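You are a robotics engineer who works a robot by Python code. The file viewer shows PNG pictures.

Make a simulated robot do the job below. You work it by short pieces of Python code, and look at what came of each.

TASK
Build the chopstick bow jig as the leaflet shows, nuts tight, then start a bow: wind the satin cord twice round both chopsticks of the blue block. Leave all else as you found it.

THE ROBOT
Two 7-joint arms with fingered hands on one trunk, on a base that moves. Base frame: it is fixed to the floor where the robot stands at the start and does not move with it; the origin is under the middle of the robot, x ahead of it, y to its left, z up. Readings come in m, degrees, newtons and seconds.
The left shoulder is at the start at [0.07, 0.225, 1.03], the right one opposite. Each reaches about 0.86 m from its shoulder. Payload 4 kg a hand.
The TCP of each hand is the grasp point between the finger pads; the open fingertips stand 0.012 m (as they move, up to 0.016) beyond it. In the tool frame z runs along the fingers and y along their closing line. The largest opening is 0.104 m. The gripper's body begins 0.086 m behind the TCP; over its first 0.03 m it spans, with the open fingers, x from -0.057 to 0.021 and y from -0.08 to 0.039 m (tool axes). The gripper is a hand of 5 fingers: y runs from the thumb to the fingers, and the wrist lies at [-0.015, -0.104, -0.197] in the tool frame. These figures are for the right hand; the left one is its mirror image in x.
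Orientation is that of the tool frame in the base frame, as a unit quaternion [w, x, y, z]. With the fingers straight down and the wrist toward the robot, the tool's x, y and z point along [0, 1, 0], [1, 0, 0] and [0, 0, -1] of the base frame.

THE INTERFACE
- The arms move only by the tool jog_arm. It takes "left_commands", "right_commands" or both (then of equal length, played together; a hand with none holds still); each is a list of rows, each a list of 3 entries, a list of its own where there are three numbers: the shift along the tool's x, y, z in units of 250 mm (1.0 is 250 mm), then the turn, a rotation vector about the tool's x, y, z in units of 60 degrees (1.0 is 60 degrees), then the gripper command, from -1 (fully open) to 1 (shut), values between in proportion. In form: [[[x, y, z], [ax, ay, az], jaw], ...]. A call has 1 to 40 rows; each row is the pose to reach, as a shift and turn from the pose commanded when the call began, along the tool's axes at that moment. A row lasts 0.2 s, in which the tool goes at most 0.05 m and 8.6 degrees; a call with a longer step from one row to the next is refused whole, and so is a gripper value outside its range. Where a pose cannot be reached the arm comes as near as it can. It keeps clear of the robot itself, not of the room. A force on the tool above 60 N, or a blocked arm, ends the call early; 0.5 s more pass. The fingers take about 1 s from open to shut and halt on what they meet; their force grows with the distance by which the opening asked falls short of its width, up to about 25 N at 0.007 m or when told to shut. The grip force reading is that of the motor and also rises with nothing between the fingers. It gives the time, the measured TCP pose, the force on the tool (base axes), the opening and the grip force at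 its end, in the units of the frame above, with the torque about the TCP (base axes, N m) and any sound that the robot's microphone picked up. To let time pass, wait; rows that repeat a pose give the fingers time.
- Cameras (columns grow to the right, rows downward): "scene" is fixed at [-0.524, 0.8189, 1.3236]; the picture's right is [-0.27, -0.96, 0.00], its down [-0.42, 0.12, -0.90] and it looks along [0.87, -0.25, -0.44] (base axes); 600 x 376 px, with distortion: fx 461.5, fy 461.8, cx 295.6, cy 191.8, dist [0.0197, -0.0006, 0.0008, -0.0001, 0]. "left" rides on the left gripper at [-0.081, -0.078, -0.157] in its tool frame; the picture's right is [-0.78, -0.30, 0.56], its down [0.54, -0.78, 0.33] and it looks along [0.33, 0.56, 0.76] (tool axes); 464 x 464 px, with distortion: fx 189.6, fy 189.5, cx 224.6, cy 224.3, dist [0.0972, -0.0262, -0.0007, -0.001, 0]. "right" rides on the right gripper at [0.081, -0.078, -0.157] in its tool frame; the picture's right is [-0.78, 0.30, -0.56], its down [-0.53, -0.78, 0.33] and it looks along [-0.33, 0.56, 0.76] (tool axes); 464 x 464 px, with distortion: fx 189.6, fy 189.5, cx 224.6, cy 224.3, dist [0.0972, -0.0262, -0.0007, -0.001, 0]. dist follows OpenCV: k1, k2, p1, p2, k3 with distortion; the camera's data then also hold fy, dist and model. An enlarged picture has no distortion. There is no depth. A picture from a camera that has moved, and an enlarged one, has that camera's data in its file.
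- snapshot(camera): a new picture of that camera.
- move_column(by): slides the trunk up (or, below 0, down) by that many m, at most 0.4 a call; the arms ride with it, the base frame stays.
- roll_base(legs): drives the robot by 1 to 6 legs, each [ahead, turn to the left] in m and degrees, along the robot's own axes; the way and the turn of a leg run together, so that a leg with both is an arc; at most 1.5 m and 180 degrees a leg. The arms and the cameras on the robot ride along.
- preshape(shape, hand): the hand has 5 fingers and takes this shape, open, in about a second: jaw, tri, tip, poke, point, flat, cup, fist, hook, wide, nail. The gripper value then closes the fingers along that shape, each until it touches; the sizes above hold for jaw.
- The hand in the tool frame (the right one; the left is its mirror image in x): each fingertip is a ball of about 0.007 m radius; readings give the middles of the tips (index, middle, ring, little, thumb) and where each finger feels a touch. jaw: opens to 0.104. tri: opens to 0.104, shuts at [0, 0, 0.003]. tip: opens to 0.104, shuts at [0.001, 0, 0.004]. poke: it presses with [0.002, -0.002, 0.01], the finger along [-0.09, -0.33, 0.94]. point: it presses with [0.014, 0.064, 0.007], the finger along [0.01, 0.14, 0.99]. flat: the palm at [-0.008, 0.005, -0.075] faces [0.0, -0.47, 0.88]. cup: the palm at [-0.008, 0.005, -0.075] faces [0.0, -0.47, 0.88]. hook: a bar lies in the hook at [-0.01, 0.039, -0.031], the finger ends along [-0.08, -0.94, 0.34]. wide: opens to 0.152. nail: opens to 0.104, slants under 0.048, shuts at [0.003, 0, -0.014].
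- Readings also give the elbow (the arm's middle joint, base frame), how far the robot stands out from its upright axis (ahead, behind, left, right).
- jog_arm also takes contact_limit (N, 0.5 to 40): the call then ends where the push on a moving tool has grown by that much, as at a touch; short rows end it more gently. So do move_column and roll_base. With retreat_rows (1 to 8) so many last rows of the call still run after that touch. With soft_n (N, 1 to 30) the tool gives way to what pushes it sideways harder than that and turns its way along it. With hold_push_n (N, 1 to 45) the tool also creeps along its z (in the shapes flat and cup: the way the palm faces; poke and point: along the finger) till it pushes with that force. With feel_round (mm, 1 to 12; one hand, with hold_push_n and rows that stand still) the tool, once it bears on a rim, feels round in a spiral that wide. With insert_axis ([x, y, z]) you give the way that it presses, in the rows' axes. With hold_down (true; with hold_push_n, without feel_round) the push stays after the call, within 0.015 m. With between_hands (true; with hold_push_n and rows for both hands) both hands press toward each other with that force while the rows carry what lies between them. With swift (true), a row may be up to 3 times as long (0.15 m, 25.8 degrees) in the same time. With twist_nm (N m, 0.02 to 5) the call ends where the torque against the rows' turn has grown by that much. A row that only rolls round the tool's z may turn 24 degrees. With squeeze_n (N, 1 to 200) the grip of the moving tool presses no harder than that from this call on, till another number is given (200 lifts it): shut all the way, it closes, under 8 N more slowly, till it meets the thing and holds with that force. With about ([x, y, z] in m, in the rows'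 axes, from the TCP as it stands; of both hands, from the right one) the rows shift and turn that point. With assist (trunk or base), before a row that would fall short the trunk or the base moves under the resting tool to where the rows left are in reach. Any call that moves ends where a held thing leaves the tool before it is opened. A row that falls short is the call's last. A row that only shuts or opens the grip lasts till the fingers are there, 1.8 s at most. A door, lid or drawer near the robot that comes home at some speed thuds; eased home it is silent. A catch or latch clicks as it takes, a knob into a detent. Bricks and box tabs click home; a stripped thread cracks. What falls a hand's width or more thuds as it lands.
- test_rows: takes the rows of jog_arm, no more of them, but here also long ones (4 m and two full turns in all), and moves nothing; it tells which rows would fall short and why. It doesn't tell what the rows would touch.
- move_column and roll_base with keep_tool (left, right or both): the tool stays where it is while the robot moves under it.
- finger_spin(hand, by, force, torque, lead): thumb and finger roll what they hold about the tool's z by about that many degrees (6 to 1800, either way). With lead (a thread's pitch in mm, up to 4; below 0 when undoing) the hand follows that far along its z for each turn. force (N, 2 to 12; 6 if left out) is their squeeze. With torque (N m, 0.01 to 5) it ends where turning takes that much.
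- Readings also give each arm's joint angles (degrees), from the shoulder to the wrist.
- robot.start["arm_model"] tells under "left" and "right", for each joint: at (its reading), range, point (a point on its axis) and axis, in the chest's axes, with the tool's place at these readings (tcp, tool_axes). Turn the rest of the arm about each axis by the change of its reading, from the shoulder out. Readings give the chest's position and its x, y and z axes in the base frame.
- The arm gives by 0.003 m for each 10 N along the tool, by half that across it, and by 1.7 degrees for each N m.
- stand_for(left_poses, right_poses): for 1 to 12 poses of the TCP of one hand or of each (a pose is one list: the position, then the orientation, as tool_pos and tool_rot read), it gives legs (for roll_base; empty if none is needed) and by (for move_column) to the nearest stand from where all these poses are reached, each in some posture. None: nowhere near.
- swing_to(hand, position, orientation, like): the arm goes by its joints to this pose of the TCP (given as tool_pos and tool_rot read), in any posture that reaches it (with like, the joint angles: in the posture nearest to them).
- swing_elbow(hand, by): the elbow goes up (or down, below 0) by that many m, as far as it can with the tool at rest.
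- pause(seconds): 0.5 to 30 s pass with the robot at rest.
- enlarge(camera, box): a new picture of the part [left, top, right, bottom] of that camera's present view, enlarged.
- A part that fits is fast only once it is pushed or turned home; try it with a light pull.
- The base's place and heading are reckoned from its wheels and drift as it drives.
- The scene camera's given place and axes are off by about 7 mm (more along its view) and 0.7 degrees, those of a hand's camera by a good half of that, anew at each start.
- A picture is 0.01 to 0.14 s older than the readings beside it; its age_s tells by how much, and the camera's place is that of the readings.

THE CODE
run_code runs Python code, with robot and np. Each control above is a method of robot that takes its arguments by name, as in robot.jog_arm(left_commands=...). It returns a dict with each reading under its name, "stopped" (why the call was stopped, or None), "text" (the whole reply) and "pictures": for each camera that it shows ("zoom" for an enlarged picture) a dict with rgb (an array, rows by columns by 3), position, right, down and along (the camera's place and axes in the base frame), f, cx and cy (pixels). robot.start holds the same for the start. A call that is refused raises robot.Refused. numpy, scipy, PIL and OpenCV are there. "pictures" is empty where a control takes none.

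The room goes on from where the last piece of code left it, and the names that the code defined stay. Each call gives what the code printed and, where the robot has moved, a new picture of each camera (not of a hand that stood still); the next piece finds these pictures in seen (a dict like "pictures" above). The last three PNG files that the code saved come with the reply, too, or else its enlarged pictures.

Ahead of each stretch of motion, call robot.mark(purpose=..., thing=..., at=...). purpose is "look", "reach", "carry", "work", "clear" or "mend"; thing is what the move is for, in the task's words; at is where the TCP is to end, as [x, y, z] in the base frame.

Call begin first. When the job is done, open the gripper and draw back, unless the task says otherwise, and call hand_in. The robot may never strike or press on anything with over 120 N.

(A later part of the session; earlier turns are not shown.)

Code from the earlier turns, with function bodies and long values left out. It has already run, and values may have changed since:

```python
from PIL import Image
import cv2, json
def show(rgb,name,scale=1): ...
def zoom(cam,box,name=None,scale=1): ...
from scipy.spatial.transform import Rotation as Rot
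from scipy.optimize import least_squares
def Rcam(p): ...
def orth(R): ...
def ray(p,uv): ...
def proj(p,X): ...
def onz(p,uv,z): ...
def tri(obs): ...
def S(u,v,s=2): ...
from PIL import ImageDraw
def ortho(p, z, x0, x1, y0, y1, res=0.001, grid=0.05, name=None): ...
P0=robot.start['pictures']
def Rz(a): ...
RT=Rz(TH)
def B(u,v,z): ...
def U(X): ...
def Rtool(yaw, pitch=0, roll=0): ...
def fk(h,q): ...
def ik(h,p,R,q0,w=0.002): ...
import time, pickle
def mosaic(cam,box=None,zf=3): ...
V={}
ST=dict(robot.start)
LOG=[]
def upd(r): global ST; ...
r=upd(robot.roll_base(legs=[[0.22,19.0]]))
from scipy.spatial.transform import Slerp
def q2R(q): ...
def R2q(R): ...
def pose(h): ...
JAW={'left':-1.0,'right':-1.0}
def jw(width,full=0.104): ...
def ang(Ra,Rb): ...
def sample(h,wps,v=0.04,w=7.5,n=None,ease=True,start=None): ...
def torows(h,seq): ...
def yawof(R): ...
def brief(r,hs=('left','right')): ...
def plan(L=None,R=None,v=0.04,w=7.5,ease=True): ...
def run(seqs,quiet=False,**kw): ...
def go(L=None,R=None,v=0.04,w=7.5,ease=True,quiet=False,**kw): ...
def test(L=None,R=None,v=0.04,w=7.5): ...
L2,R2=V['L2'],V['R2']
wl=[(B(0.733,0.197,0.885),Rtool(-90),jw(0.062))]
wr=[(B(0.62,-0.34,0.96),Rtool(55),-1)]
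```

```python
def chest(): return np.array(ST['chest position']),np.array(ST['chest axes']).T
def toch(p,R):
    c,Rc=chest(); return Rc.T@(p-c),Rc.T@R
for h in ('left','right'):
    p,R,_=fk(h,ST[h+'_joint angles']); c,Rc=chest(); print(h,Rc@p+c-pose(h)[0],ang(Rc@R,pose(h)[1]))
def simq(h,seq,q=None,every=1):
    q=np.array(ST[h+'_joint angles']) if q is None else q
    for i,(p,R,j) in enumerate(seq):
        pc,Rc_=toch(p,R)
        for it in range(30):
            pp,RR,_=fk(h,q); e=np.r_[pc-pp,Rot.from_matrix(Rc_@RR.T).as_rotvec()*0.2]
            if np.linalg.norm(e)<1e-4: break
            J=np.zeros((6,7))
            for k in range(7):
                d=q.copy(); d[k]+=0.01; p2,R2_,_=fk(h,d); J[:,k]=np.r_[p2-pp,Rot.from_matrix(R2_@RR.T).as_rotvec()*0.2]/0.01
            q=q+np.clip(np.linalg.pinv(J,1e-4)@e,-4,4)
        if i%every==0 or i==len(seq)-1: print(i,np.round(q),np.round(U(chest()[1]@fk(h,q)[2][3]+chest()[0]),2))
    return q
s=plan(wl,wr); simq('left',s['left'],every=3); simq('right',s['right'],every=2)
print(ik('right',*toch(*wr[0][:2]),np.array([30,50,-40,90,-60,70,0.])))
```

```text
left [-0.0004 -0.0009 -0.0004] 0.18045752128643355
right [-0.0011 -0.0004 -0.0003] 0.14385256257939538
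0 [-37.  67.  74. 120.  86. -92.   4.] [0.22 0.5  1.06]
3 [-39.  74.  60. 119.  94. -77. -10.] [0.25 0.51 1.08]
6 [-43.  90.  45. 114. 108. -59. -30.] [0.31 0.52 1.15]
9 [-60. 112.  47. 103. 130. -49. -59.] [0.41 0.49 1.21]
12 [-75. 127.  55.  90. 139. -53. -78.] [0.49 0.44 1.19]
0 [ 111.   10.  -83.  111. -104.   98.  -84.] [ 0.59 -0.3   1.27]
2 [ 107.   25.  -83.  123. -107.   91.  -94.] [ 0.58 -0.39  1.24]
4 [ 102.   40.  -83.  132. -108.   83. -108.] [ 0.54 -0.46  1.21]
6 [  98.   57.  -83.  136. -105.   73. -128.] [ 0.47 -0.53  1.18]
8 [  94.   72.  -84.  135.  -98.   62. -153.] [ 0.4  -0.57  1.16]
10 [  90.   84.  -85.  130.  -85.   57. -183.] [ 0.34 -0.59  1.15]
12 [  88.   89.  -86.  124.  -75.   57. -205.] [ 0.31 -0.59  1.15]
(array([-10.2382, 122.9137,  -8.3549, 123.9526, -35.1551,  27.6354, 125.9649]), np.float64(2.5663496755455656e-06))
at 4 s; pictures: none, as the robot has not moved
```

```python
pR,RR_=B(0.60,-0.34,0.96),Rtool(55)
for q0 in ([40,45,-60,100,80,-60,0.],[20,60,-40,110,70,-50,0.]):
    q,e=ik('right',*toch(pR,RR_),np.array(q0),w=1e-5); print(np.round(q),e)
    qa=np.array(ST['right_joint angles']); c,Rc=chest()
    for t in np.linspace(0,1,9):
        p,R,pt=fk('right',qa+(q-qa)*t); print('  ',np.round(U(Rc@p+c),2),'elbow',np.round(U(Rc@pt[3]+c),2),'wrist',np.round(U(Rc@pt[5]+c),2))
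# window sill
for a,b in [((1365,461),None)]:
    print([np.round(U(onz(R2,a,z)),3) for z in (1.05,1.1,1.15,1.2)])
print([np.round(U(onz(P0['scene'],(366,39),z)),3) for z in (1.05,1.1,1.15,1.2)])
```

```text
[ 34.  94. -35. 127. 108. -53. -26.] 5.997518609814671e-11
   [0.65 0.04 1.1 ] elbow [ 0.59 -0.28  1.27] wrist [0.54 0.02 1.29]
   [0.56 0.06 1.09] elbow [ 0.59 -0.35  1.22] wrist [ 0.59 -0.04  1.29]
   [0.53 0.06 1.17] elbow [ 0.58 -0.41  1.17] wrist [ 0.62 -0.11  1.27]
   [0.58 0.02 1.27] elbow [ 0.55 -0.46  1.12] wrist [ 0.64 -0.19  1.23]
   [ 0.69 -0.06  1.3 ] elbow [ 0.5  -0.51  1.09] wrist [ 0.65 -0.26  1.2 ]
   [ 0.78 -0.17  1.24] elbow [ 0.44 -0.55  1.08] wrist [ 0.63 -0.32  1.17]
   [ 0.8  -0.26  1.13] elbow [ 0.38 -0.57  1.09] wrist [ 0.61 -0.37  1.16]
   [ 0.73 -0.32  1.01] elbow [ 0.33 -0.59  1.12] wrist [ 0.58 -0.41  1.15]
   [ 0.6  -0.34  0.96] elbow [ 0.29 -0.59  1.17] wrist [ 0.55 -0.43  1.16]
[ 25.  96. -26. 128. 109. -52. -26.] 5.532320071259638e-09
   [0.65 0.04 1.1 ] elbow [ 0.59 -0.28  1.27] wrist [0.54 0.02 1.29]
   [0.56 0.06 1.09] elbow [ 0.6  -0.35  1.21] wrist [ 0.59 -0.04  1.29]
   [0.53 0.06 1.17] elbow [ 0.58 -0.41  1.16] wrist [ 0.63 -0.12  1.26]
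   [0.58 0.01 1.27] elbow [ 0.54 -0.46  1.11] wrist [ 0.65 -0.2   1.23]
   [ 0.69 -0.08  1.3 ] elbow [ 0.49 -0.51  1.08] wrist [ 0.65 -0.27  1.19]
   [ 0.78 -0.19  1.24] elbow [ 0.43 -0.55  1.07] wrist [ 0.63 -0.33  1.17]
   [ 0.8  -0.28  1.12] elbow [ 0.37 -0.58  1.09] wrist [ 0.6  -0.39  1.15]
   [ 0.73 -0.33  1.01] elbow [ 0.32 -0.59  1.12] wrist [ 0.58 -0.42  1.15]
   [ 0.6  -0.34  0.96] elbow [ 0.29 -0.59  1.18] wrist [ 0.55 -0.43  1.16]
[array([ 1.047, -0.223,  1.05 ]), array([ 0.931, -0.139,  1.1  ]), array([ 0.815, -0.055,  1.15 ]), array([0.699, 0.029, 1.2  ])]
[array([ 1.299, -0.489,  1.05 ]), array([ 1.019, -0.227,  1.1  ]), array([0.74 , 0.035, 1.15 ]), array([0.461, 0.297, 1.2  ])]
at 4 s; pictures: none, as the robot has not moved
```

```python
pR,RR_=B(0.58,-0.34,0.96),Rtool(55)
q,e=ik('right',*toch(pR,RR_),np.array([40,55,-55,110,80,-60,0.]),w=1e-4); print(np.round(q),e)
robot.mark(purpose='clear',thing='room over the jig base',at=list(pR))
try:
    r=upd(robot.swing_to(hand='right',position=list(pR),orientation=R2q(RR_),like=list(q))); brief(r)
except robot.Refused as ex: print('refused',ex)
```

```text
[ 57.  97. -57. 131. 108. -53. -26.] 7.640590118002126e-09
left uvz [0.5609 0.4646 1.0606] yaw -0.29 z-axis [-0.001  0.002 -1.   ] F [-0.5, 0.3, 0.8] T [-0.02, 0.0, 0.01] w 0.1034 g 0.0 q [-37.0, 66.3, 76.3, 119.7, 85.0, -94.0, 6.5]
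right uvz [ 0.5793 -0.3392  0.9596] yaw 55.02 z-axis [-0.003 -0.001 -1.   ] F [0.7, -0.2, 0.3] T [-0.01, 0.01, -0.03] w 0.1037 g 0.0 q [59.1, 97.2, -59.7, 131.1, 107.7, -53.3, -25.8]
at 10 s; pictures: scene, right
```

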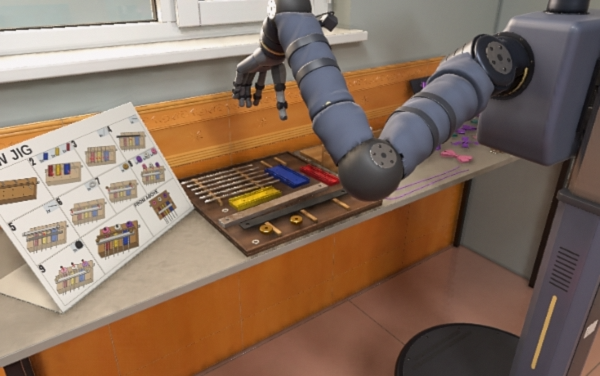

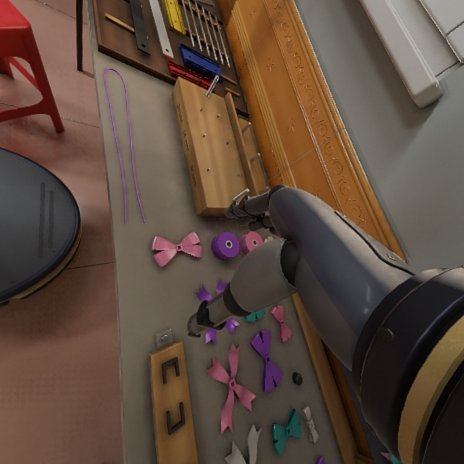

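```python
V['R3']=mosaic('right',[95,0,290,270],6)
robot.mark(purpose='reach',thing='red block',at=list(B(0.732,0.193,0.79)))
wl=[(B(0.732,0.193,0.86),Rtool(-85),jw(0.060))]
test(wl)
r=go(wl)
V['L3']=mosaic('left',[30,10,440,420],3)
show(V['R3']['rgb'],'a.png',0.9); show(V['L3']['rgb'],'b.png',1)
print(ST['left_fingertips'],ST['chest position'])
```

```text
13 rows: every row is in reach
left fingertips at the last pose, as now bent (base frame): [[0.648, 0.365, 0.858], [0.664, 0.371, 0.857], [0.68, 0.377, 0.861], [0.692, 0.386, 0.88], [0.606, 0.474, 0.859]]
left uvz [0.7336 0.1926 0.8608] yaw -84.87 z-axis [-0.    -0.002 -1.   ] F [0.0, 0.0, -0.3] T [-0.02, 0.03, -0.02] w 0.0595 g 0.1 q [-66.9, 133.4, 36.6, 91.3, 155.7, -41.1, -86.3]
  > left joints allow a turn about the tool's z of: [10.0, -50.0]
[[-0.0068, 0.0377, 0.0041], [0.0113, 0.0377, 0.0042], [0.0266, 0.0382, 0.0006], [0.0423, 0.04, -0.0121], [0.0001, -0.0366, 0.0035]] [0.2148, 0.0334, 1.151]
at 13 s; pictures: scene, left, a.png, b.png
```

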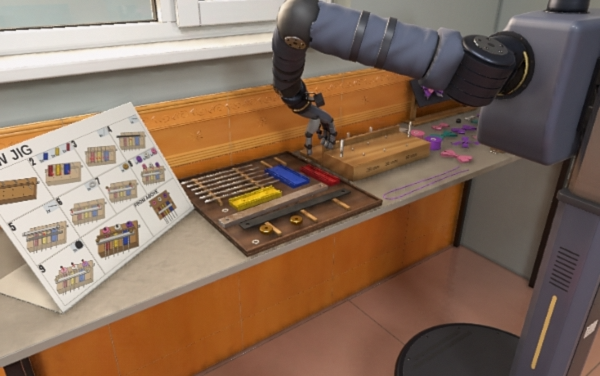

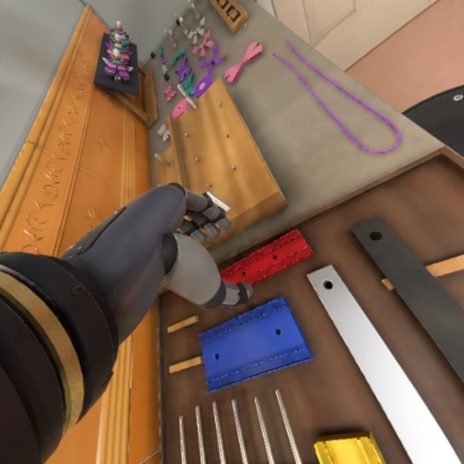

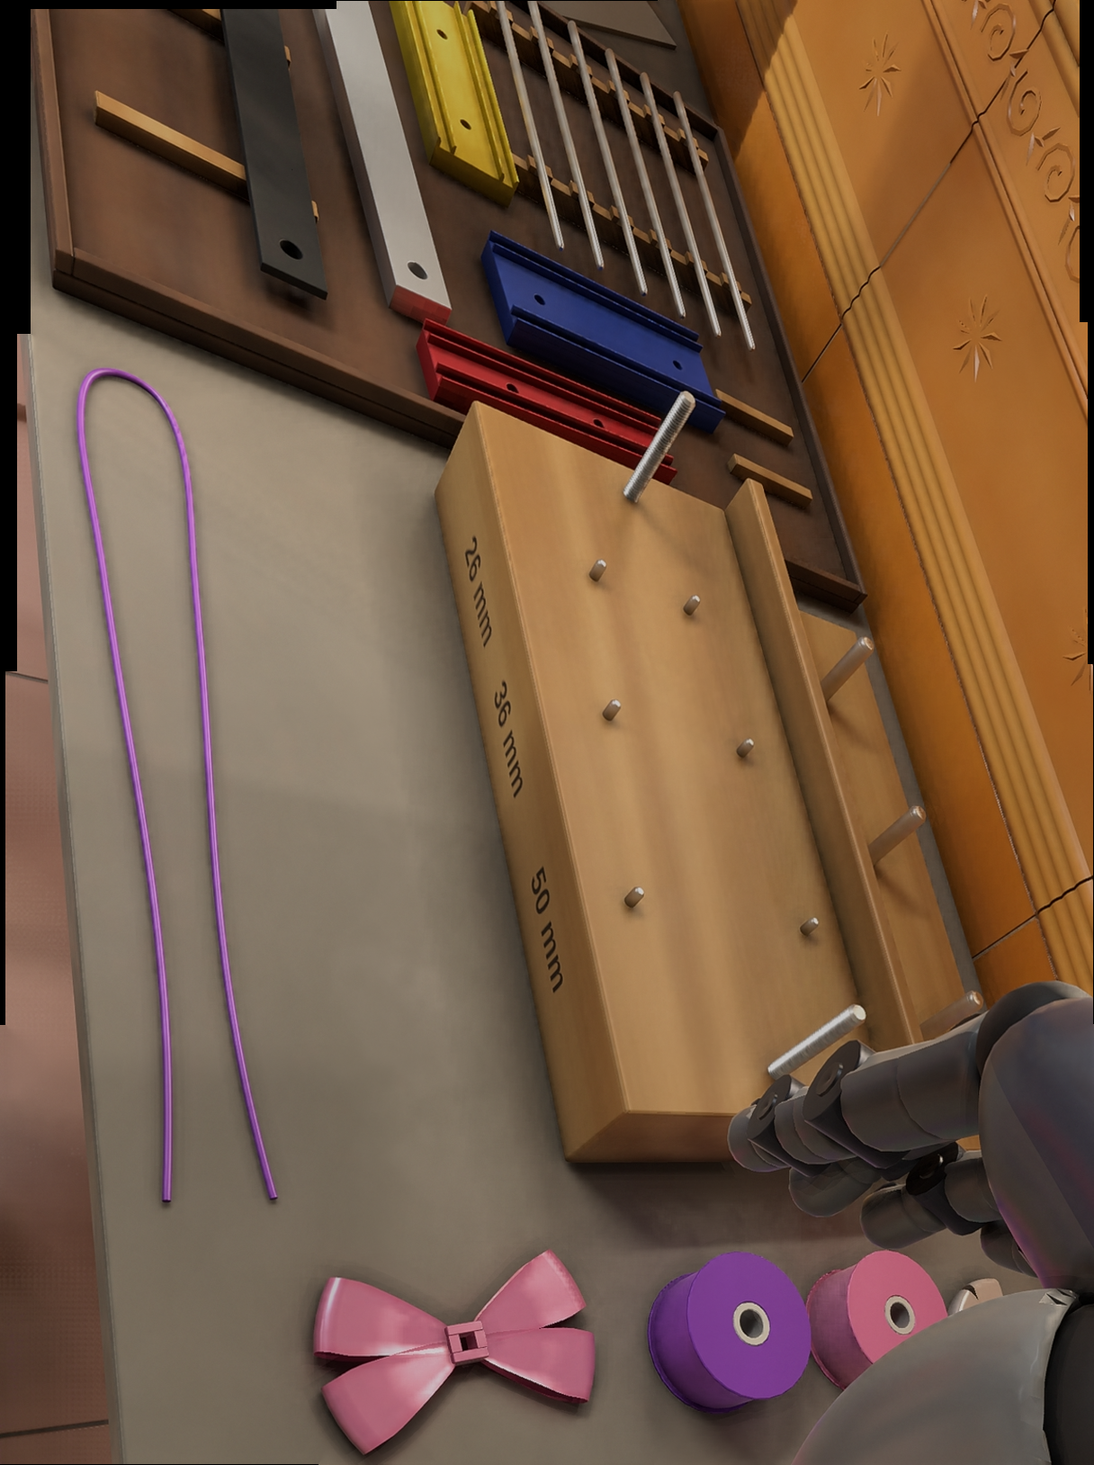

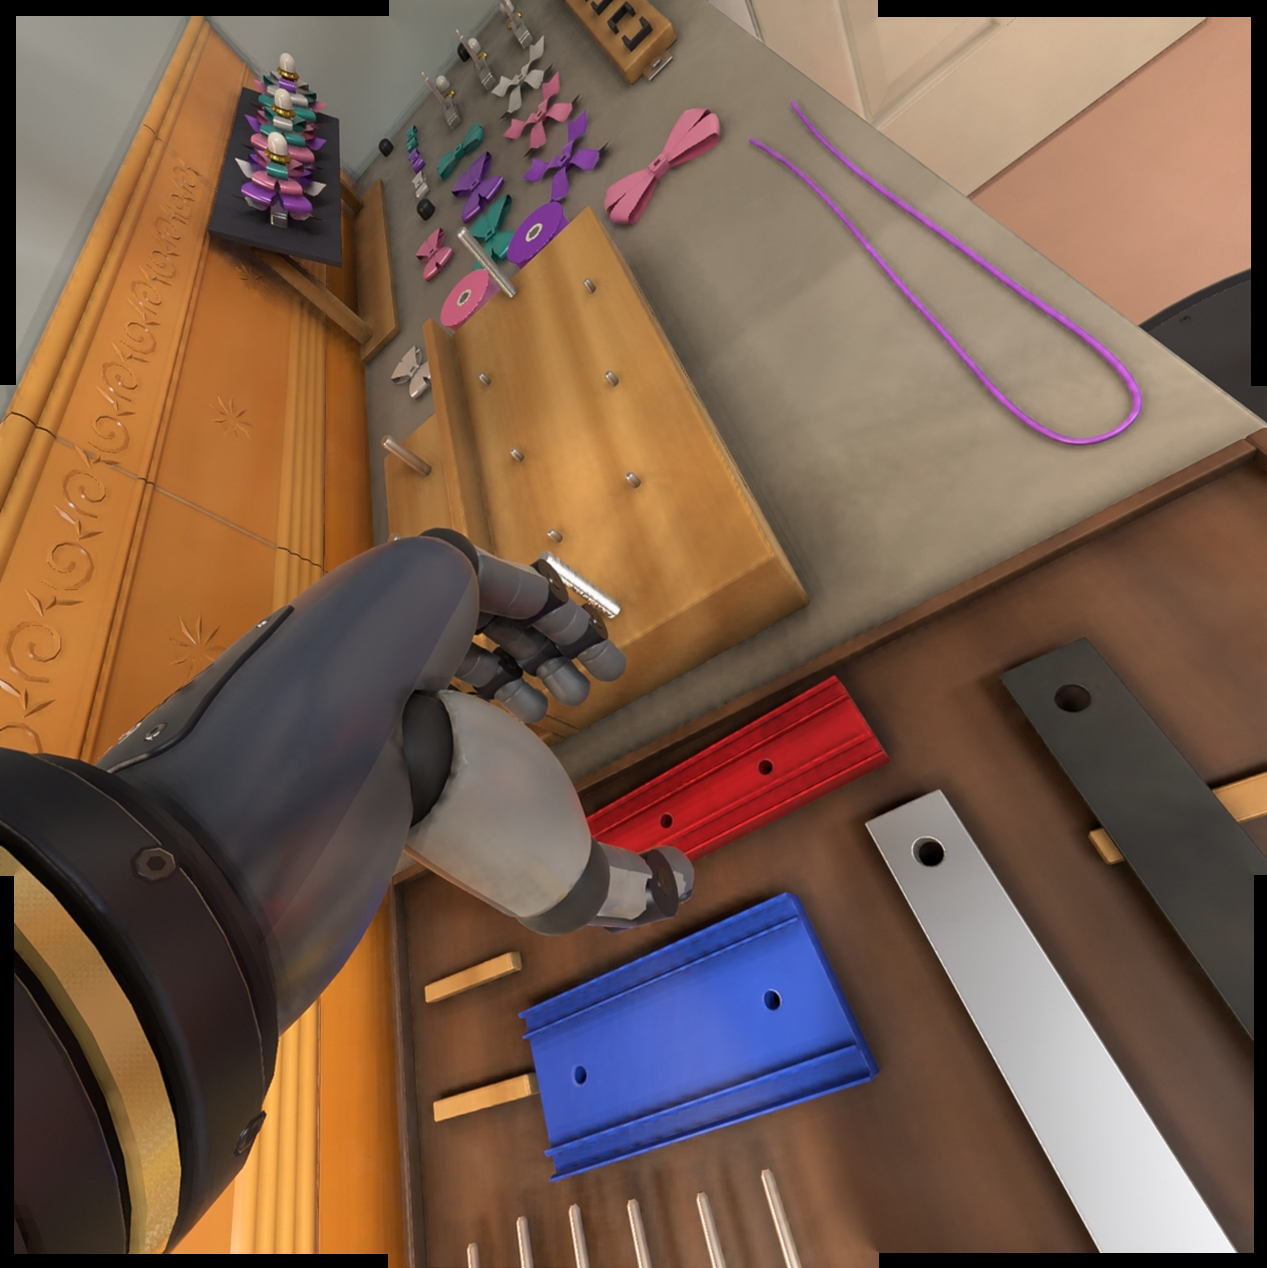

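```python
pickle.dump(V,open('V.pkl','wb'))
from scipy.ndimage import map_coordinates, gaussian_filter
def patch(p,X,half,res,Rp=None):
    Rp=RT if Rp is None else Rp
    n=int(half/res); a=np.arange(n,-n-1,-1)*res
    Bv,A=np.meshgrid(a,a); P=X+A.reshape(-1,1)*Rp[:,0]+Bv.reshape(-1,1)*Rp[:,1]
    uv=proj(p,P).astype(np.float32)
    return cv2.remap(np.asarray(p['rgb']).astype(np.uint8),uv[:,0].reshape(A.shape),uv[:,1].reshape(A.shape),cv2.INTER_CUBIC),n
def circ(p,X,r,search=0.004,rtol=0.12,res=0.0001,Rp=None,sig=2.0,arc=None):
    Rp=RT if Rp is None else Rp
    half=r*(1+rtol)+search+0.001
    im,n=patch(p,X,half,res,Rp); g=np.sqrt(im.astype(np.float32)+8)
    gy=np.stack([gaussian_filter(g[...,c],sig,order=(1,0)) for c in range(3)],-1); gx=np.stack([gaussian_filter(g[...,c],sig,order=(0,1)) for c in range(3)],-1)
    th=np.linspace(0,2*np.pi,72,endpoint=False) if arc is None else np.radians(np.linspace(arc[0],arc[1],48)); cs,sn=np.cos(th),np.sin(th)
    def score(cx,cy,rr,order=0):
        cx=np.atleast_1d(cx)[:,None]; cy=np.atleast_1d(cy)[:,None]; x=cx+rr*cs; y=cy+rr*sn; s=0
        for c in range(3):
            s=s+(map_coordinates(gx[...,c],[y,x],order=order)*cs+map_coordinates(gy[...,c],[y,x],order=order)*sn)**2
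        return (s**0.25).mean(1)
    m=int(search/res); st=max(1,int(round(0.00015/res))); gxx,gyy=np.meshgrid(np.arange(n-m,n+m+1,st),np.arange(n-m,n+m+1,st)); best=(-1,)
    for rr in np.linspace(r*(1-rtol),r*(1+rtol),7)/res:
        s=score(gxx.ravel(),gyy.ravel(),rr); i=s.argmax()
        if s[i]>best[0]: best=(s[i],gxx.ravel()[i],gyy.ravel()[i],rr)
    from scipy.optimize import minimize
    o=minimize(lambda x:-score(x[0],x[1],x[2],1)[0],np.array(best[1:],float),method='Nelder-Mead',options=dict(xatol=0.02,fatol=1e-5,initial_simplex=np.array(best[1:],float)+np.vstack([np.zeros(3),np.eye(3)])))
    cx,cy,rr=o.x; Xc=X+(n-cy)*res*Rp[:,0]+(n-cx)*res*Rp[:,1]
    vis=im.copy()
    for t in np.linspace(0,2*np.pi,16,endpoint=False): cv2.circle(vis,(int(round(cx+rr*np.cos(t))),int(round(cy+rr*np.sin(t)))),1,(0,255,0),-1)
    return dict(X=Xc,uv=proj(p,Xc)[0],r=rr*res,s=-o.fun,vis=vis)
def sheet(items,name,size=130,cols=10):
    rows=int(np.ceil(len(items)/cols)); im=Image.new('RGB',(cols*size,rows*size))
    for i,(lab,a) in enumerate(items):
        t=Image.fromarray(a).resize((size,size),Image.LANCZOS); ImageDraw.Draw(t).text((2,2),lab,fill=(255,255,0)); im.paste(t,((i%cols)*size,(i//cols)*size))
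    im.save(name)
F={}  # features: approx X, radius
for k,a,b,r_ in [('redB',(862,627),(419,591),.0028),('redF',(962,690),(367,669),.0028),('blueB',(586,664),(348,414),.0028),('blueF',(717,770),(242,538),.0028),('barR',(909,836),(195,685),.0047),('stripR',(1132,903),(159,838),.005),('studL',(1196,297),(597,656),.0036)]:
    F[k]=[tri([(L2,a),(R2,b)])[0],r_]
for k,a,b,r_ in [('yelR',(506,960),(550,352),.0028),('yelL',(377,1047),(415,397),.0028),('barL',(285,1248),(314,510),.0047),('stripL',(383,1310),(435,537),.005),('nutR',(686,1301),(729,504),.004),('nutL',(483,1384),(547,560),.004),('washB',(288,1119),(301,455),.008),('washF',(428,1469),(484,643),.008)]:
    X,e=tri([(L2,a),(V['S1'],b)]); F[k]=[X,r_]; print(k,U(X),np.round(e,4))
F['purple']=[tri([(V['R3'],(751/.9,1323/.9)),(V['L3'],(534,232))])[0],0.0075]
F['pink']=[tri([(V['R3'],(900/.9,1316/.9)),(V['L3'],(466,297))])[0],0.0075]
print(U(F['purple'][0]),U(F['pink'][0]))
def inview(p,X,m=15):
    if (X-p['position'])@p['along']<0.02: return False
    u,v=proj(p,X)[0]; h,w=p['rgb'].shape[:2]; return m<u<w-m and m<v<h-m
DET={}; items=[]
for k,(X,r_) in F.items():
    for vn,p in V.items():
        if inview(p,X):
            d=circ(p,X,r_,search=0.02 if vn[0]=='S' else 0.009,res=0.00015); DET[(k,vn)]=d; items.append(('%s %s %.1f'%(k,vn,d['r']*1e3),d['vis']))
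sheet(items,'a.png',size=125,cols=12); print(len(items))
```

```text
yelR [0.7147 0.3789 0.7884] [0.0012 0.0012]
yelL [0.7136 0.4469 0.7861] [0.0016 0.0016]
barL [0.6512 0.5278 0.7856] [0.0012 0.0012]
stripL [0.6058 0.4991 0.7855] [0.0008 0.0008]
nutR [0.5566 0.3951 0.7899] [0.0003 0.0003]
nutL [0.5618 0.4753 0.7884] [0.0005 0.0005]
washB [0.7116 0.5029 0.7758] [0.0017 0.0017]
washF [0.5446 0.5141 0.774 ] [0.0003 0.0003]
[ 0.7206 -0.2912  0.7917] [ 0.7977 -0.294   0.792 ]
116
at 13 s; pictures: a.png
```

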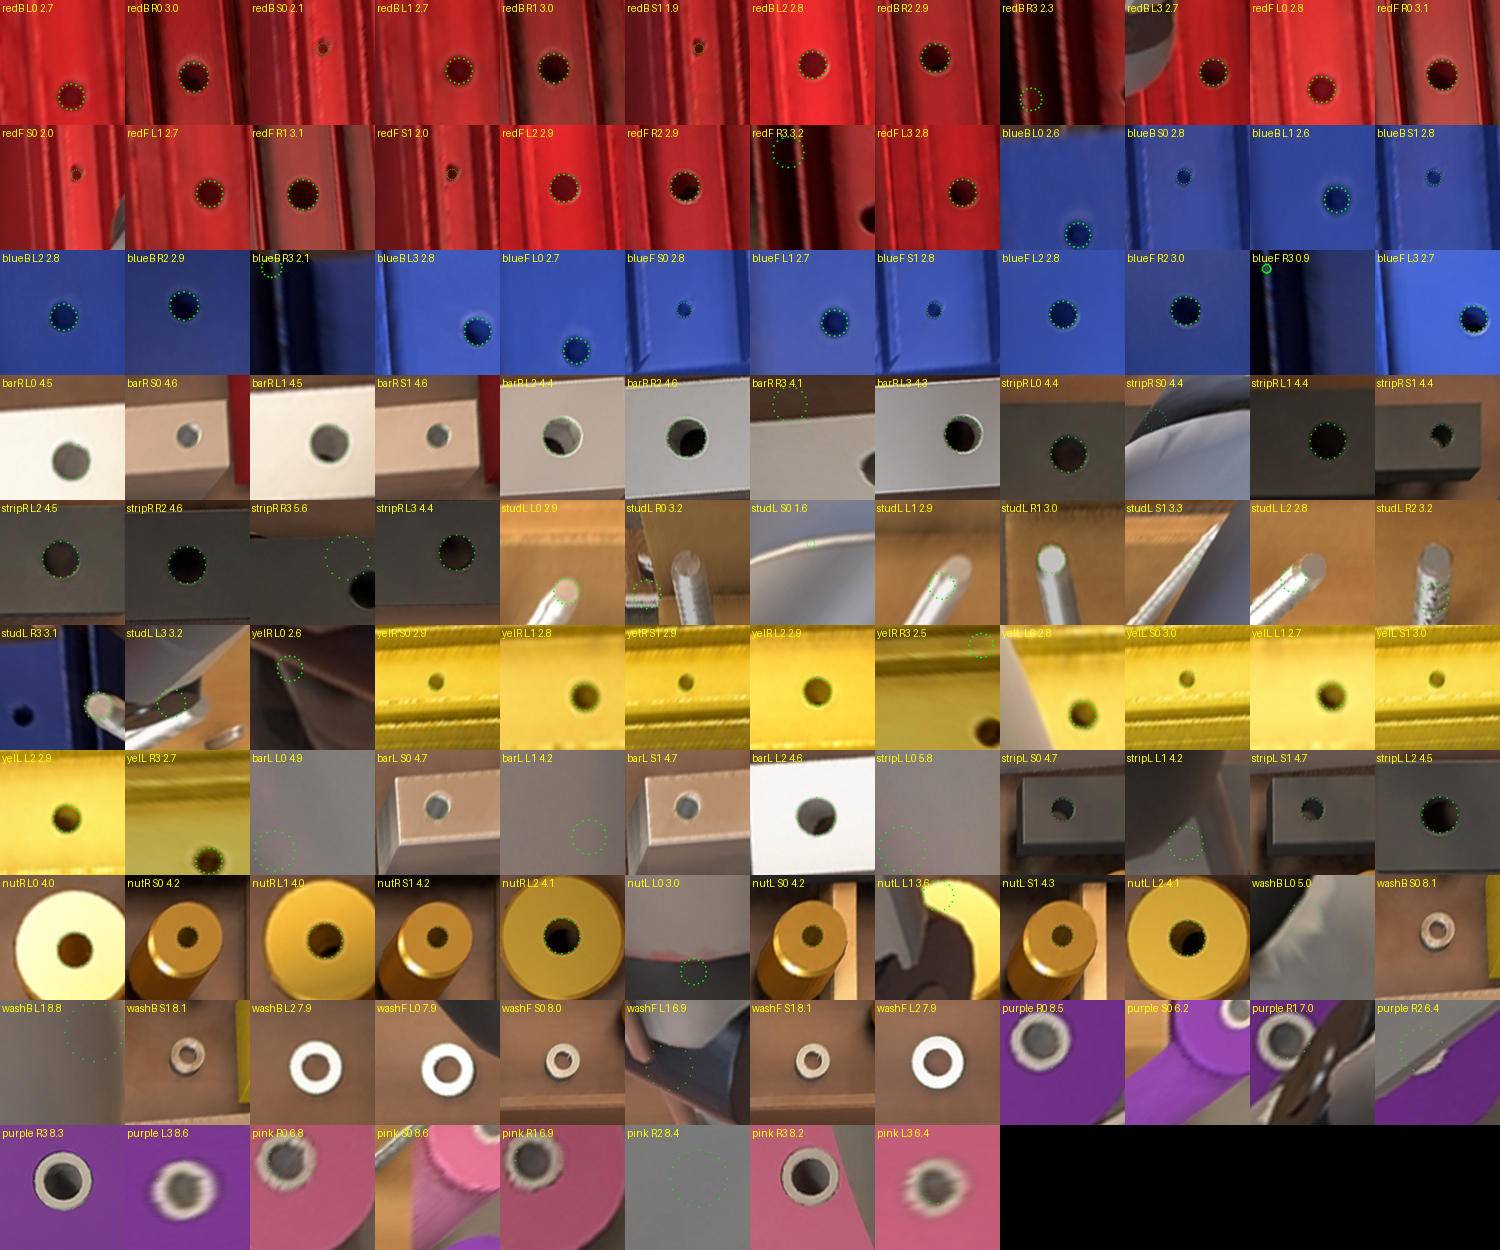

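```python
bad=[('redB','S0'),('redB','S1'),('redB','R3'),('redF','S0'),('redF','S1'),('redF','R3'),('blueB','R3'),('blueF','R3'),('barR','R3'),('stripR','S0'),('stripR','R3'),
('studL','R0'),('studL','S0'),('studL','L1'),('studL','S1'),('studL','L2'),('studL','R2'),('studL','L3'),('yelR','L0'),('yelR','R3'),('barL','L0'),('barL','L1'),('stripL','L0'),('stripL','L1'),('nutL','L0'),('nutL','L1'),('washB','L0'),('washB','L1'),('washF','L1'),
('purple','S0'),('purple','R1'),('purple','R2'),('pink','R0'),('pink','S0'),('pink','R1'),('pink','R2'),('pink','L3')]
OBS={k:np.array(d['uv']) for k,d in DET.items() if k not in bad}
OBS[('studL','L2')]=np.array([1196,297.]); OBS[('studL','R2')]=np.array([597,656.])
for vn,p in V.items(): p['stand']=0 if vn in('L0','R0','L1','R1','S0','S1') else 1
CAL={c:np.zeros(6) for c in ('left','right','scene')}; STAND={0:np.zeros(3),1:np.zeros(3)}; VN={}; CUR=1
def rv(x): return Rot.from_rotvec(x).as_matrix()
def campose(p,cal,stand,vn=None):
    R=orth(Rcam(p)); o=np.array(p['position'],float)
    if vn is not None: o=o+vn[3:]; R=rv(vn[:3])@R
    o=o+R@cal[3:]; R=R@rv(cal[:3])
    Rs=Rz(stand[2]); c0=np.array([0.7,0.2,0]); return Rs@(o-c0)+c0+np.array([stand[0],stand[1],0]),Rs@R
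def C(p,vn=None,cam=None):
    cam=cam or p['cam']; st=0 if cam=='scene' else p.get('stand',CUR)
    o,R=campose(p,CAL[cam],STAND[st],VN.get(vn) if vn else None)
    q=dict(p); q.update(position=o,right=R[:,0],down=R[:,1],along=R[:,2]); return q
TIPOBS=[]
def BA(verbose=True,extra=None,sp=0.0006,sr=0.0009):
    cnt={}
    for k,vn in OBS: cnt[k]=cnt.get(k,0)+1
    fs=[k for k in F if cnt.get(k,0)>=2]; vs=sorted({vn for k,vn in OBS if k in fs}); hv=[v for v in vs if V[v]['cam']!='scene']; sts=[s for s in STAND if s!=CUR]
    x0=np.r_[CAL['left'],CAL['right'],CAL['scene'],np.concatenate([STAND[s] for s in sts]),np.concatenate([VN.get(v,np.zeros(6)) for v in hv]),np.concatenate([F[k][0] for k in fs])]
    ob={v:[(fs.index(k),uv) for (k,vn),uv in OBS.items() if vn==v and k in fs] for v in vs}
    def unpack(x):
        cal={'left':x[:6],'right':x[6:12],'scene':x[12:18]}; i=18; st={CUR:np.zeros(3)}
        for s in sts: st[s]=x[i:i+3]; i+=3
        vn={v:x[i+6*j:i+6*j+6] for j,v in enumerate(hv)}; i+=6*len(hv); return cal,st,vn,x[i:].reshape(-1,3)
    def res(x,det=False):
        cal,st,vn,P=unpack(x); out=[]; D={}
        for v in vs:
            p=V[v]; o,R=campose(p,cal[p['cam']],st[0 if p['cam']=='scene' else p['stand']],vn.get(v)); idx=[i for i,_ in ob[v]]; uv=np.array([u for _,u in ob[v]])
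            c=(P[idx]-o)@R; e=np.stack([p['f']*c[:,0]/c[:,2]+p['cx'],p['f']*c[:,1]/c[:,2]+p['cy']],1)-uv
            out.append((e/0.7).ravel())
            if det:
                for i,ee in zip(idx,e): D[(fs[i],v)]=ee
        for c in ('left','right'): out.append(cal[c]/np.r_[[0.007]*3,[0.004]*3])
        out.append(cal['scene']/np.r_[[0.012]*3,[0.008]*3])
        for s in sts: out.append(st[s]/np.array([0.01,0.01,0.015]))
        for v in hv: out.append(vn[v]/np.r_[[sr]*3,[sp]*3])
        for cam,Xc,nrm,sg in TIPOBS:
            c=rv(cal[cam][:3]).T@(Xc-cal[cam][3:]); out.append((c[:2]/c[2]-nrm)*c[2]/sg)
        if extra: out.append(extra({k:P[i] for i,k in enumerate(fs)}))
        return D if det else np.concatenate(out)
    s=least_squares(res,x0,loss='soft_l1',f_scale=2.0,x_scale=0.001)
    cal,st,vn,P=unpack(s.x); CAL.update(cal); STAND.update(st); VN.update(vn)
    for i,k in enumerate(fs): F[k][0]=P[i].copy()
    sd=np.sqrt(np.diag(np.linalg.inv(s.jac.T@s.jac))); D=res(s.x,True)
    if verbose:
        for i,c in enumerate(CAL): print(c,'rot deg',np.degrees(CAL[c][:3]),'t mm',CAL[c][3:]*1e3,'sd',np.round(np.degrees(sd[6*i:6*i+3]),2),np.round(sd[6*i+3:6*i+6]*1e3,2))
        print('stand',{s_:(STAND[s_][:2]*1e3,np.degrees(STAND[s_][2])) for s_ in sts})
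        for v in hv: print(v,np.round(np.degrees(VN[v][:3]),2),np.round(VN[v][3:]*1e3,2),end=' | ')
        print('\nrms px',np.sqrt(np.mean([e@e for e in D.values()])),'worst',[(k,np.round(e,1)) for k,e in sorted(D.items(),key=lambda t:-t[1]@t[1])[:6]])
        for i,k in enumerate(fs): print(k,U(P[i]),np.round(sd[len(x0)-3*len(fs)+3*i:][:3]*1e3,1),cnt[k])
BA()
```

```text
left rot deg [-0.2879  0.0608 -0.4717] t mm [-1.3758  3.8121 -3.0553] sd [0.13 0.11 0.1 ] [1.85 1.37 2.29]
right rot deg [-0.2222  0.4287 -0.0655] t mm [-0.5748  0.8011  3.5015] sd [0.12 0.16 0.1 ] [2.06 1.51 2.45]
scene rot deg [-0.6803  0.0202 -0.3136] t mm [-1.4172 -4.0929 -3.2877] sd [0.16 0.16 0.18] [3.56 4.21 3.43]
stand {0: (array([ 0.1479, -1.4311]), np.float64(-0.037652681753650545))}
L0 [-0.01 -0.01 -0.01] [ 0.16 -0.42  0.15] | L1 [0.02 0.02 0.02] [-0.25  0.32 -0.18] | L2 [ 0.   -0.01 -0.02] [0.05 0.07 0.19] | L3 [0.01 0.01 0.02] [ 0.05  0.1  -0.12] | R0 [ 0.02 -0.    0.  ] [-0.34  0.28  0.46] | R1 [-0.01 -0.03 -0.02] [ 0.45 -0.2   0.12] | R2 [-0.02  0.    0.  ] [-0.02 -0.2  -0.29] | R3 [-0.02  0.01  0.01] [-0.08  0.03 -0.35] | 
rms px 0.16056270791287744 worst [(('purple', 'R0'), array([0.3, 0.3])), (('studL', 'L2'), array([ 0. , -0.4])), (('studL', 'R2'), array([-0.3, -0. ])), (('stripR', 'L3'), array([ 0.1, -0.3])), (('barR', 'L3'), array([-0.1,  0.3])), (('purple', 'L3'), array([-0. ,  0.3]))]
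redB [0.7615 0.191  0.777 ] [0.9 0.7 3.1] 7
redF [0.7117 0.1865 0.7771] [0.9 0.7 3. ] 7
blueB [0.83   0.2739 0.7771] [1.2 0.9 3.2] 7
blueF [0.7404 0.2661 0.7771] [1.  0.8 3.1] 7
barR [0.6695 0.2364 0.7787] [0.8 0.7 3.1] 7
stripR [0.608  0.2065 0.7789] [0.7 0.7 3. ] 6
studL [0.7432 0.1005 0.8608] [0.8 0.7 3. ] 5
yelR [0.7161 0.3799 0.7769] [1.1 0.9 3.2] 4
yelL [0.7128 0.4498 0.7767] [1.1 1.  3.2] 6
barL [0.6476 0.5315 0.778 ] [1.2 1.2 3.2] 3
stripL [0.6019 0.5022 0.7781] [1.1 1.1 3.2] 3
nutR [0.5538 0.3965 0.7815] [0.9 0.9 3.1] 5
nutL [0.5577 0.4782 0.7814] [1.  1.1 3.2] 3
washB [0.7091 0.5065 0.7678] [1.3 1.2 3.3] 3
washF [0.5398 0.5171 0.7677] [1.1 1.2 3.2] 4
purple [ 0.727  -0.293   0.7886] [1.  1.  3.1] 3
at 13 s; pictures: none, as the robot has not moved
```

```python
def look(cam,X,zf=6,name=None,scale=2,raw=None):
    W,H=(600,376) if cam=='scene' else (464,464)
    base=robot.snapshot(camera=cam)['pictures'][cam] if raw is None else raw
    base['cam']=cam; u,v=proj(C(base),X)[0]; tw,th_=W/zf,H/zf
    x=int(min(max(u-tw/2,0),W-tw)); y=int(min(max(v-th_/2,0),H-th_))
    z=robot.enlarge(camera=cam,box=[x,y,x+int(tw),y+int(th_)])['pictures']['zoom']; z['cam']=cam; z['stand']=CUR
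    if name: show(z['rgb'],name,scale)
    return z
def drawpts(p,Xs,rad=None,col=(0,255,0),scale=2,im=None):
    im=Image.fromarray(np.asarray(p['rgb']).astype(np.uint8)).resize((p['rgb'].shape[1]*scale,p['rgb'].shape[0]*scale),Image.LANCZOS) if im is None else im
    d=ImageDraw.Draw(im)
    for X in Xs:
        u,v=(proj(p,X)[0]+.5)*scale-.5; d.line([(u-4,v),(u+4,v)],fill=col); d.line([(u,v-4),(u,v+4)],fill=col)
        if rad:
            dv=X-p['position']; dist=np.linalg.norm(dv); dv=dv/dist; a=np.cross(dv,[0,0,1.]); a/=np.linalg.norm(a); b=np.cross(dv,a)
            for t in np.linspace(0,2*np.pi,40):
                u,v=(proj(p,X+rad*(a*np.cos(t)+b*np.sin(t)))[0]+.5)*scale-.5; d.ellipse([u-1,v-1,u+1,v+1],fill=col)
    return im
def tips(h):
    p,R=pose(h); return [p+R@np.array(t) for t in ST[h+'_fingertips']]
ims=[]
for h in ('left','right'):
    T=tips(h)
    for X in (T[0]*.6+T[1]*.4,T[4]):
        z=look(h,X); ims.append(drawpts(C(z),T,0.007,scale=1))
im=Image.new('RGB',(928,928))
for i,t in enumerate(ims): im.paste(t,((i%2)*464,(i//2)*464))
im.resize((1392,1392),Image.LANCZOS).save('a.png')
```

```text
at 13 s; pictures: a.png
```

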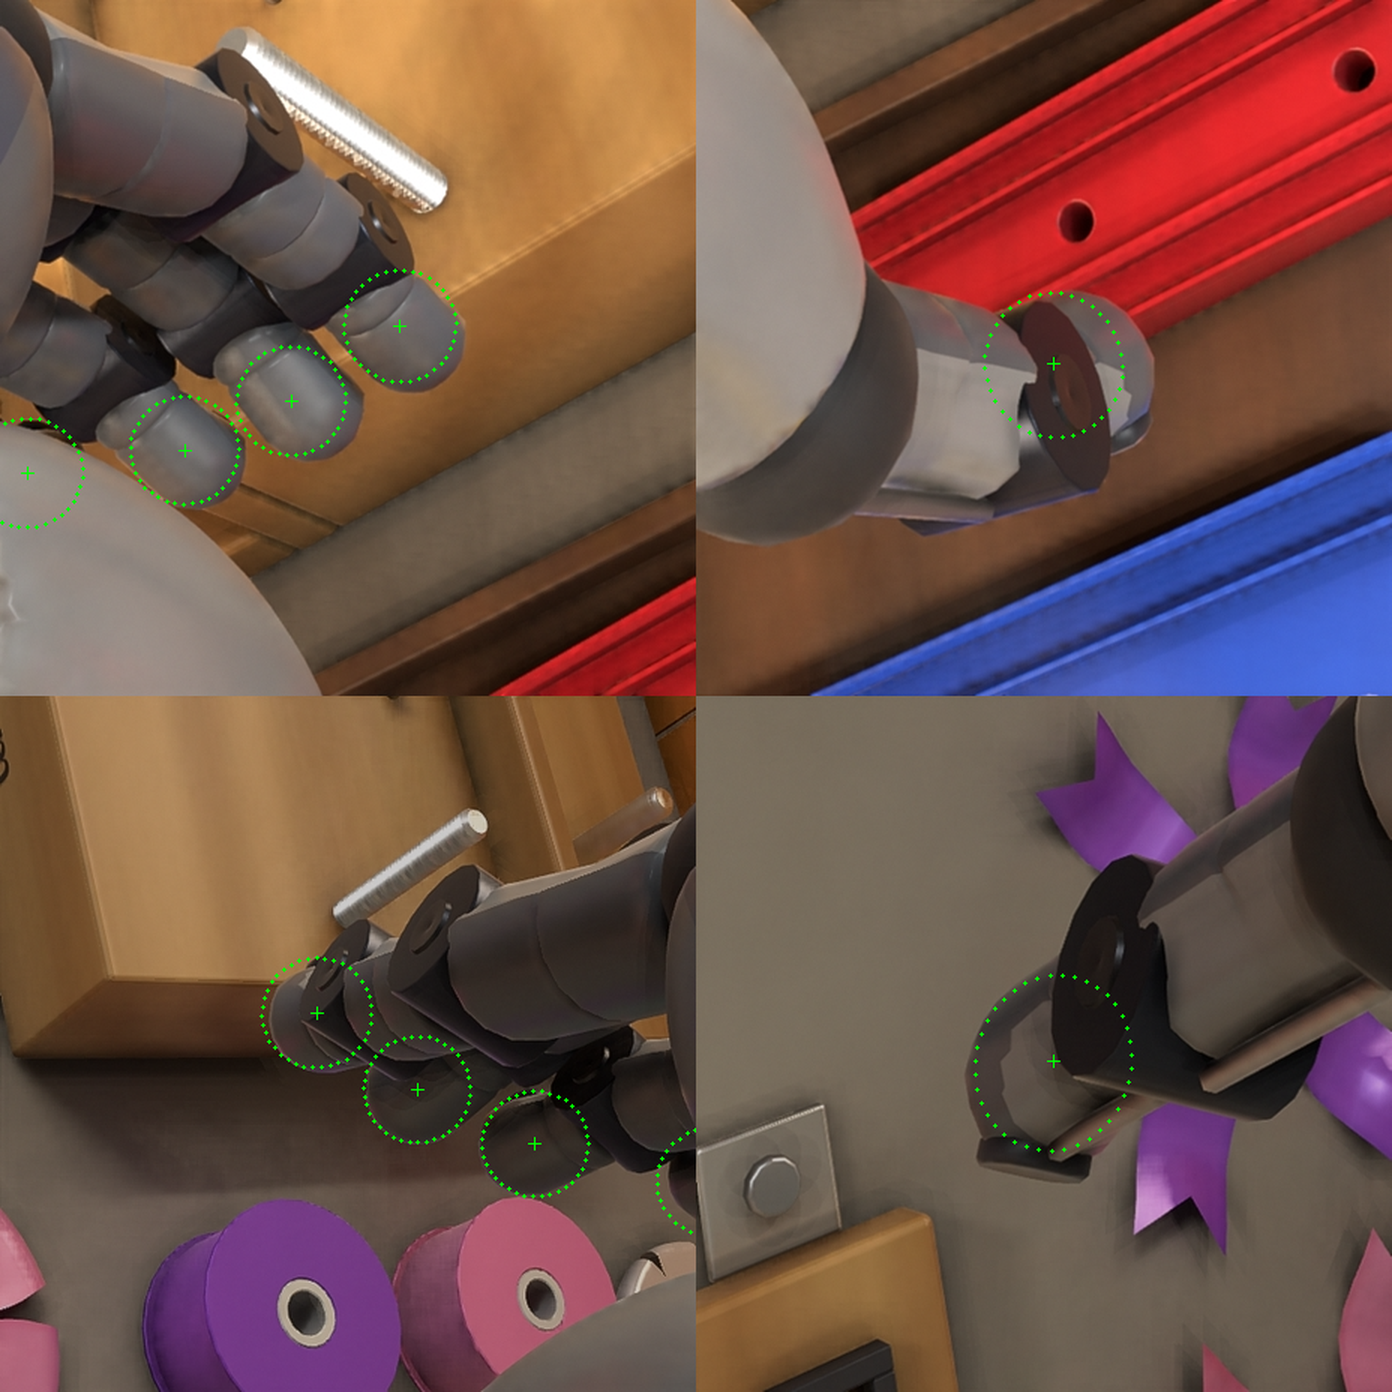

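```python
sts={'0':robot.start,'1':LOG[0],'2':LOG[1],'3':ST}
for vn,p in V.items():
    if p['cam']=='scene': continue
    s_=sts[vn[1]]; h=p['cam']; R=q2R(s_[h+'_tool_rot']); o=np.array(s_[h+'_tool_pos'])
    print(vn,R.T@(p['position']-o),R.T@p['right'],R.T@p['along'])
for h in ('left','right'):
    p=robot.snapshot(camera=h)['pictures'][h]; o,R=pose(h); print(h,p['position'],R.T@(p['position']-o))
print(V['L3']['position'],V['R3']['position'])
```

```text
L0 [-0.079  -0.0783 -0.1588] [-0.7761 -0.297   0.5563] [0.3334 0.5555 0.7618]
R0 [ 0.08   -0.0766 -0.1572] [-0.776   0.2961 -0.5569] [-0.3349  0.555   0.7615]
L1 [-0.0789 -0.0772 -0.1584] [-0.7768 -0.2972  0.5552] [0.3316 0.5564 0.7619]
R1 [ 0.0806 -0.0779 -0.1575] [-0.7749  0.2969 -0.5578] [-0.3352  0.5552  0.7611]
L2 [-0.0793 -0.0774 -0.1585] [-0.7769 -0.2961  0.5556] [0.3328 0.556  0.7617]
R2 [ 0.0822 -0.0773 -0.1584] [-0.7773  0.2946 -0.5558] [-0.3351  0.5536  0.7623]
R3 [ 0.0801 -0.0784 -0.1585] [-0.7762  0.2961 -0.5565] [-0.3349  0.5543  0.762 ]
L3 [-0.0813 -0.0784 -0.1574] [-0.7733 -0.296   0.5607] [0.3367 0.5575 0.7588]
left [0.5246 0.4595 1.0181] [-0.0813 -0.0784 -0.1574]
right [ 0.5596 -0.1843  1.1184] [ 0.0803 -0.078  -0.1586]
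[0.5246 0.4595 1.0181] [ 0.5597 -0.1847  1.1183]
at 13 s; pictures: none, as the robot has not moved
```

```python
MO={'left':np.array([-0.0803,-0.0778,-0.1579]),'right':np.array([0.0808,-0.0777,-0.1577])}
MR={'left':orth(np.array([[-0.7762,-0.2963,0.5565],np.cross([0.3342,0.5555,0.7614],[-0.7762,-0.2963,0.5565]),[0.3342,0.5555,0.7614]]).T)}
MR['right']=orth(np.array([[-0.7762,0.2963,-0.5565],np.cross([-0.3342,0.5555,0.7614],[-0.7762,0.2963,-0.5565]),[-0.3342,0.5555,0.7614]]).T)
print(MR)
zs_=[]
for h in ('left','right'):
    T=tips(h)
    for X in (T[0]*.6+T[1]*.4,T[4]): zs_.append(look(h,X))
picks=[('left',0,0,(410,336)),('left',0,1,(307,405)),('left',0,2,(190,453)),('left',1,4,(1082,365)),('right',2,0,(326,1018)),('right',2,1,(420,1086)),('right',2,2,(537,1142)),('right',3,4,(1048,1060))]
TIPOBS.clear()
for h,i,fi,(u,v) in picks:
    z=zs_[i]; u,v=S(u-(i%2)*696,v-(i//2)*696,1.5)
    TIPOBS.append((h,MR[h].T@(np.array(ST[h+'_fingertips'][fi])-MO[h]),np.array([(u-z['cx'])/z['f'],(v-z['cy'])/z['f']]),0.0012))
BA()
```

```text
{'left': array([[-0.7762,  0.5347,  0.3341],
       [-0.2962, -0.777 ,  0.5555],
       [ 0.5566,  0.3322,  0.7615]]), 'right': array([[-0.7762, -0.5347, -0.3341],
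       [ 0.2962, -0.777 ,  0.5555],
       [-0.5566,  0.3322,  0.7615]])}
left rot deg [-0.2744  0.0739 -0.4117] t mm [-2.3876  3.2297 -3.9269] sd [0.13 0.11 0.09] [0.69 0.77 1.09]
right rot deg [-0.1821  0.412   0.0115] t mm [0.1702 1.3326 2.7499] sd [0.11 0.14 0.09] [0.86 0.77 1.27]
scene rot deg [-0.6922  0.0468 -0.2369] t mm [-2.1123 -5.5588 -3.5883] sd [0.16 0.15 0.17] [3.45 3.62 3.07]
stand {0: (array([ 0.1043, -1.5124]), np.float64(-0.03776101501710932))}
L0 [-0.01 -0.01 -0.01] [ 0.07 -0.41  0.13] | L1 [0.02 0.02 0.03] [-0.31  0.31 -0.16] | L2 [-0.   -0.02 -0.03] [ 0.13 -0.03  0.19] | L3 [0.01 0.01 0.02] [-0.05  0.14 -0.3 ] | R0 [ 0.03 -0.01  0.  ] [-0.26  0.29  0.54] | R1 [-0.01 -0.04 -0.02] [ 0.53 -0.22  0.17] | R2 [-0.02 -0.01 -0.  ] [ 0.17 -0.17 -0.16] | R3 [-0.03  0.01  0.02] [-0.24  0.06 -0.42] | 
rms px 0.16223015846341562 worst [(('purple', 'R0'), array([0.3, 0.3])), (('studL', 'L2'), array([ 0.1, -0.3])), (('stripR', 'L3'), array([ 0. , -0.3])), (('studL', 'L0'), array([0.1, 0.3])), (('blueB', 'L0'), array([-0.2, -0.2])), (('blueB', 'L2'), array([ 0.1, -0.3]))]
redB [0.7616 0.1908 0.7782] [0.9 0.6 1.3] 7
redF [0.7118 0.1863 0.7782] [0.8 0.6 1.3] 7
blueB [0.8301 0.2736 0.7784] [1.1 0.7 1.4] 7
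blueF [0.7406 0.2659 0.7783] [0.9 0.6 1.4] 7
barR [0.6696 0.2363 0.7798] [0.8 0.6 1.4] 7
stripR [0.6081 0.2064 0.78  ] [0.7 0.6 1.4] 6
studL [0.7433 0.1001 0.8619] [0.7 0.6 1.1] 5
yelR [0.7163 0.3798 0.7782] [1.  0.7 1.5] 4
yelL [0.713  0.4497 0.7781] [1.1 0.9 1.6] 6
barL [0.6479 0.5315 0.7795] [1.1 1.  1.7] 3
stripL [0.6022 0.5022 0.7796] [1.  1.  1.7] 3
nutR [0.5541 0.3966 0.7828] [0.8 0.8 1.6] 5
nutL [0.558  0.4783 0.7828] [0.9 0.9 1.7] 3
washB [0.7094 0.5064 0.7692] [1.2 1.  1.7] 3
washF [0.5402 0.5172 0.7692] [1.  1.  1.7] 4
purple [ 0.7266 -0.2935  0.7895] [0.9 0.8 1.3] 3
at 13 s; pictures: 176_zoom.png, 178_zoom.png, 180_zoom.png
```

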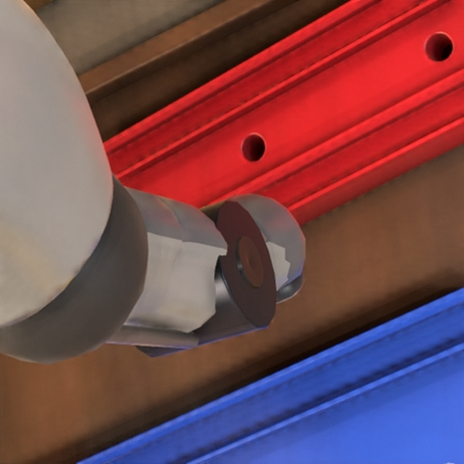

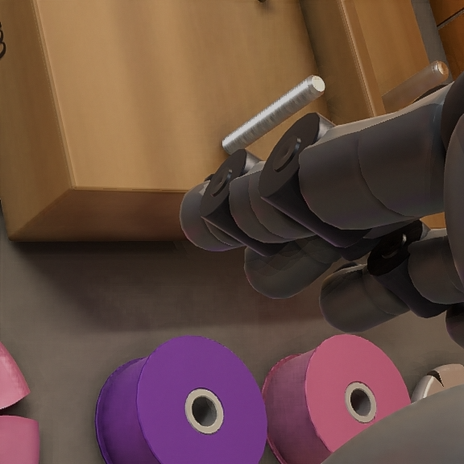

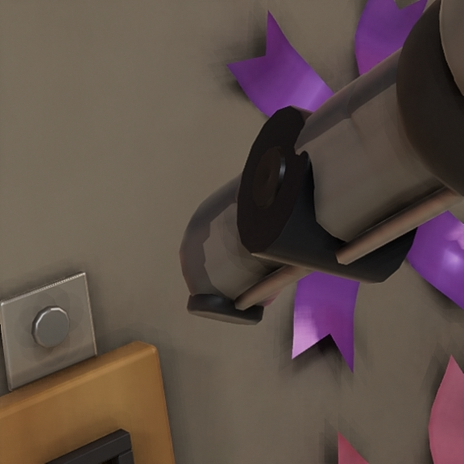

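```python
CV={vn:C(p,vn) for vn,p in V.items()}
def s9(u,v): return ((u+.5)/.9-.5,(v+.5)/.9-.5)
def s8(u,v): return ((u+.5)/.8-.5,(v+.5)/.8-.5)
J={}
for k,a,b,c in [('pRF',(650,789),(602,564),(426,393)),('pRB',(689,710),(696,600),(441,334)),('pYF',(763,866),(617,704),(555,466)),('pYB',(807,757),(750,743),(567,386)),('pBF',(884,945),(639,891),(681,535)),('pBB',(926,808),(815,922),(686,438)),('sp1',(742,544),(866,644),(447,202)),('sp2',(874,631),(919,814),(598,294)),('sp3',(989,706),(976,999),(717,368)),('studR',None,(858,1014),(801,483))]:
    o=[(CV['R3'],s9(*b)),(CV['R0'],s8(*c))]+([(CV['R2'],a)] if a else [])
    X,e=tri(o); J[k]=X; print(k,U(X),np.round(e*1e3,2))
J['studL']=F['studL'][0]
items=[]
for k,X in J.items():
    for vn in ['R0','R1','R2','R3','L0','L1','L2','L3','S0']:
        if inview(CV[vn],X):
            im,n=patch(CV[vn],X,0.008,0.0001); rr=25 if k[0]=='p' else 40
            for t in np.linspace(0,2*np.pi,16,endpoint=False): cv2.circle(im,(int(round(n+rr*np.cos(t))),int(round(n+rr*np.sin(t)))),1,(0,255,0),-1)
        else: im=np.zeros((50,50,3),np.uint8)
        items.append((k+' '+vn,im))
sheet(items,'a.png',size=140,cols=9)
```

```text
Traceback (most recent call last):
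  File "code24", line 8, in <module>
    X,e=tri(o); J[k]=X; print(k,U(X),np.round(e*1e3,2))
                                              ~^~~~
TypeError: can't multiply sequence by non-int of type 'float'
at 13 s; pictures: none, as the robot has not moved
```

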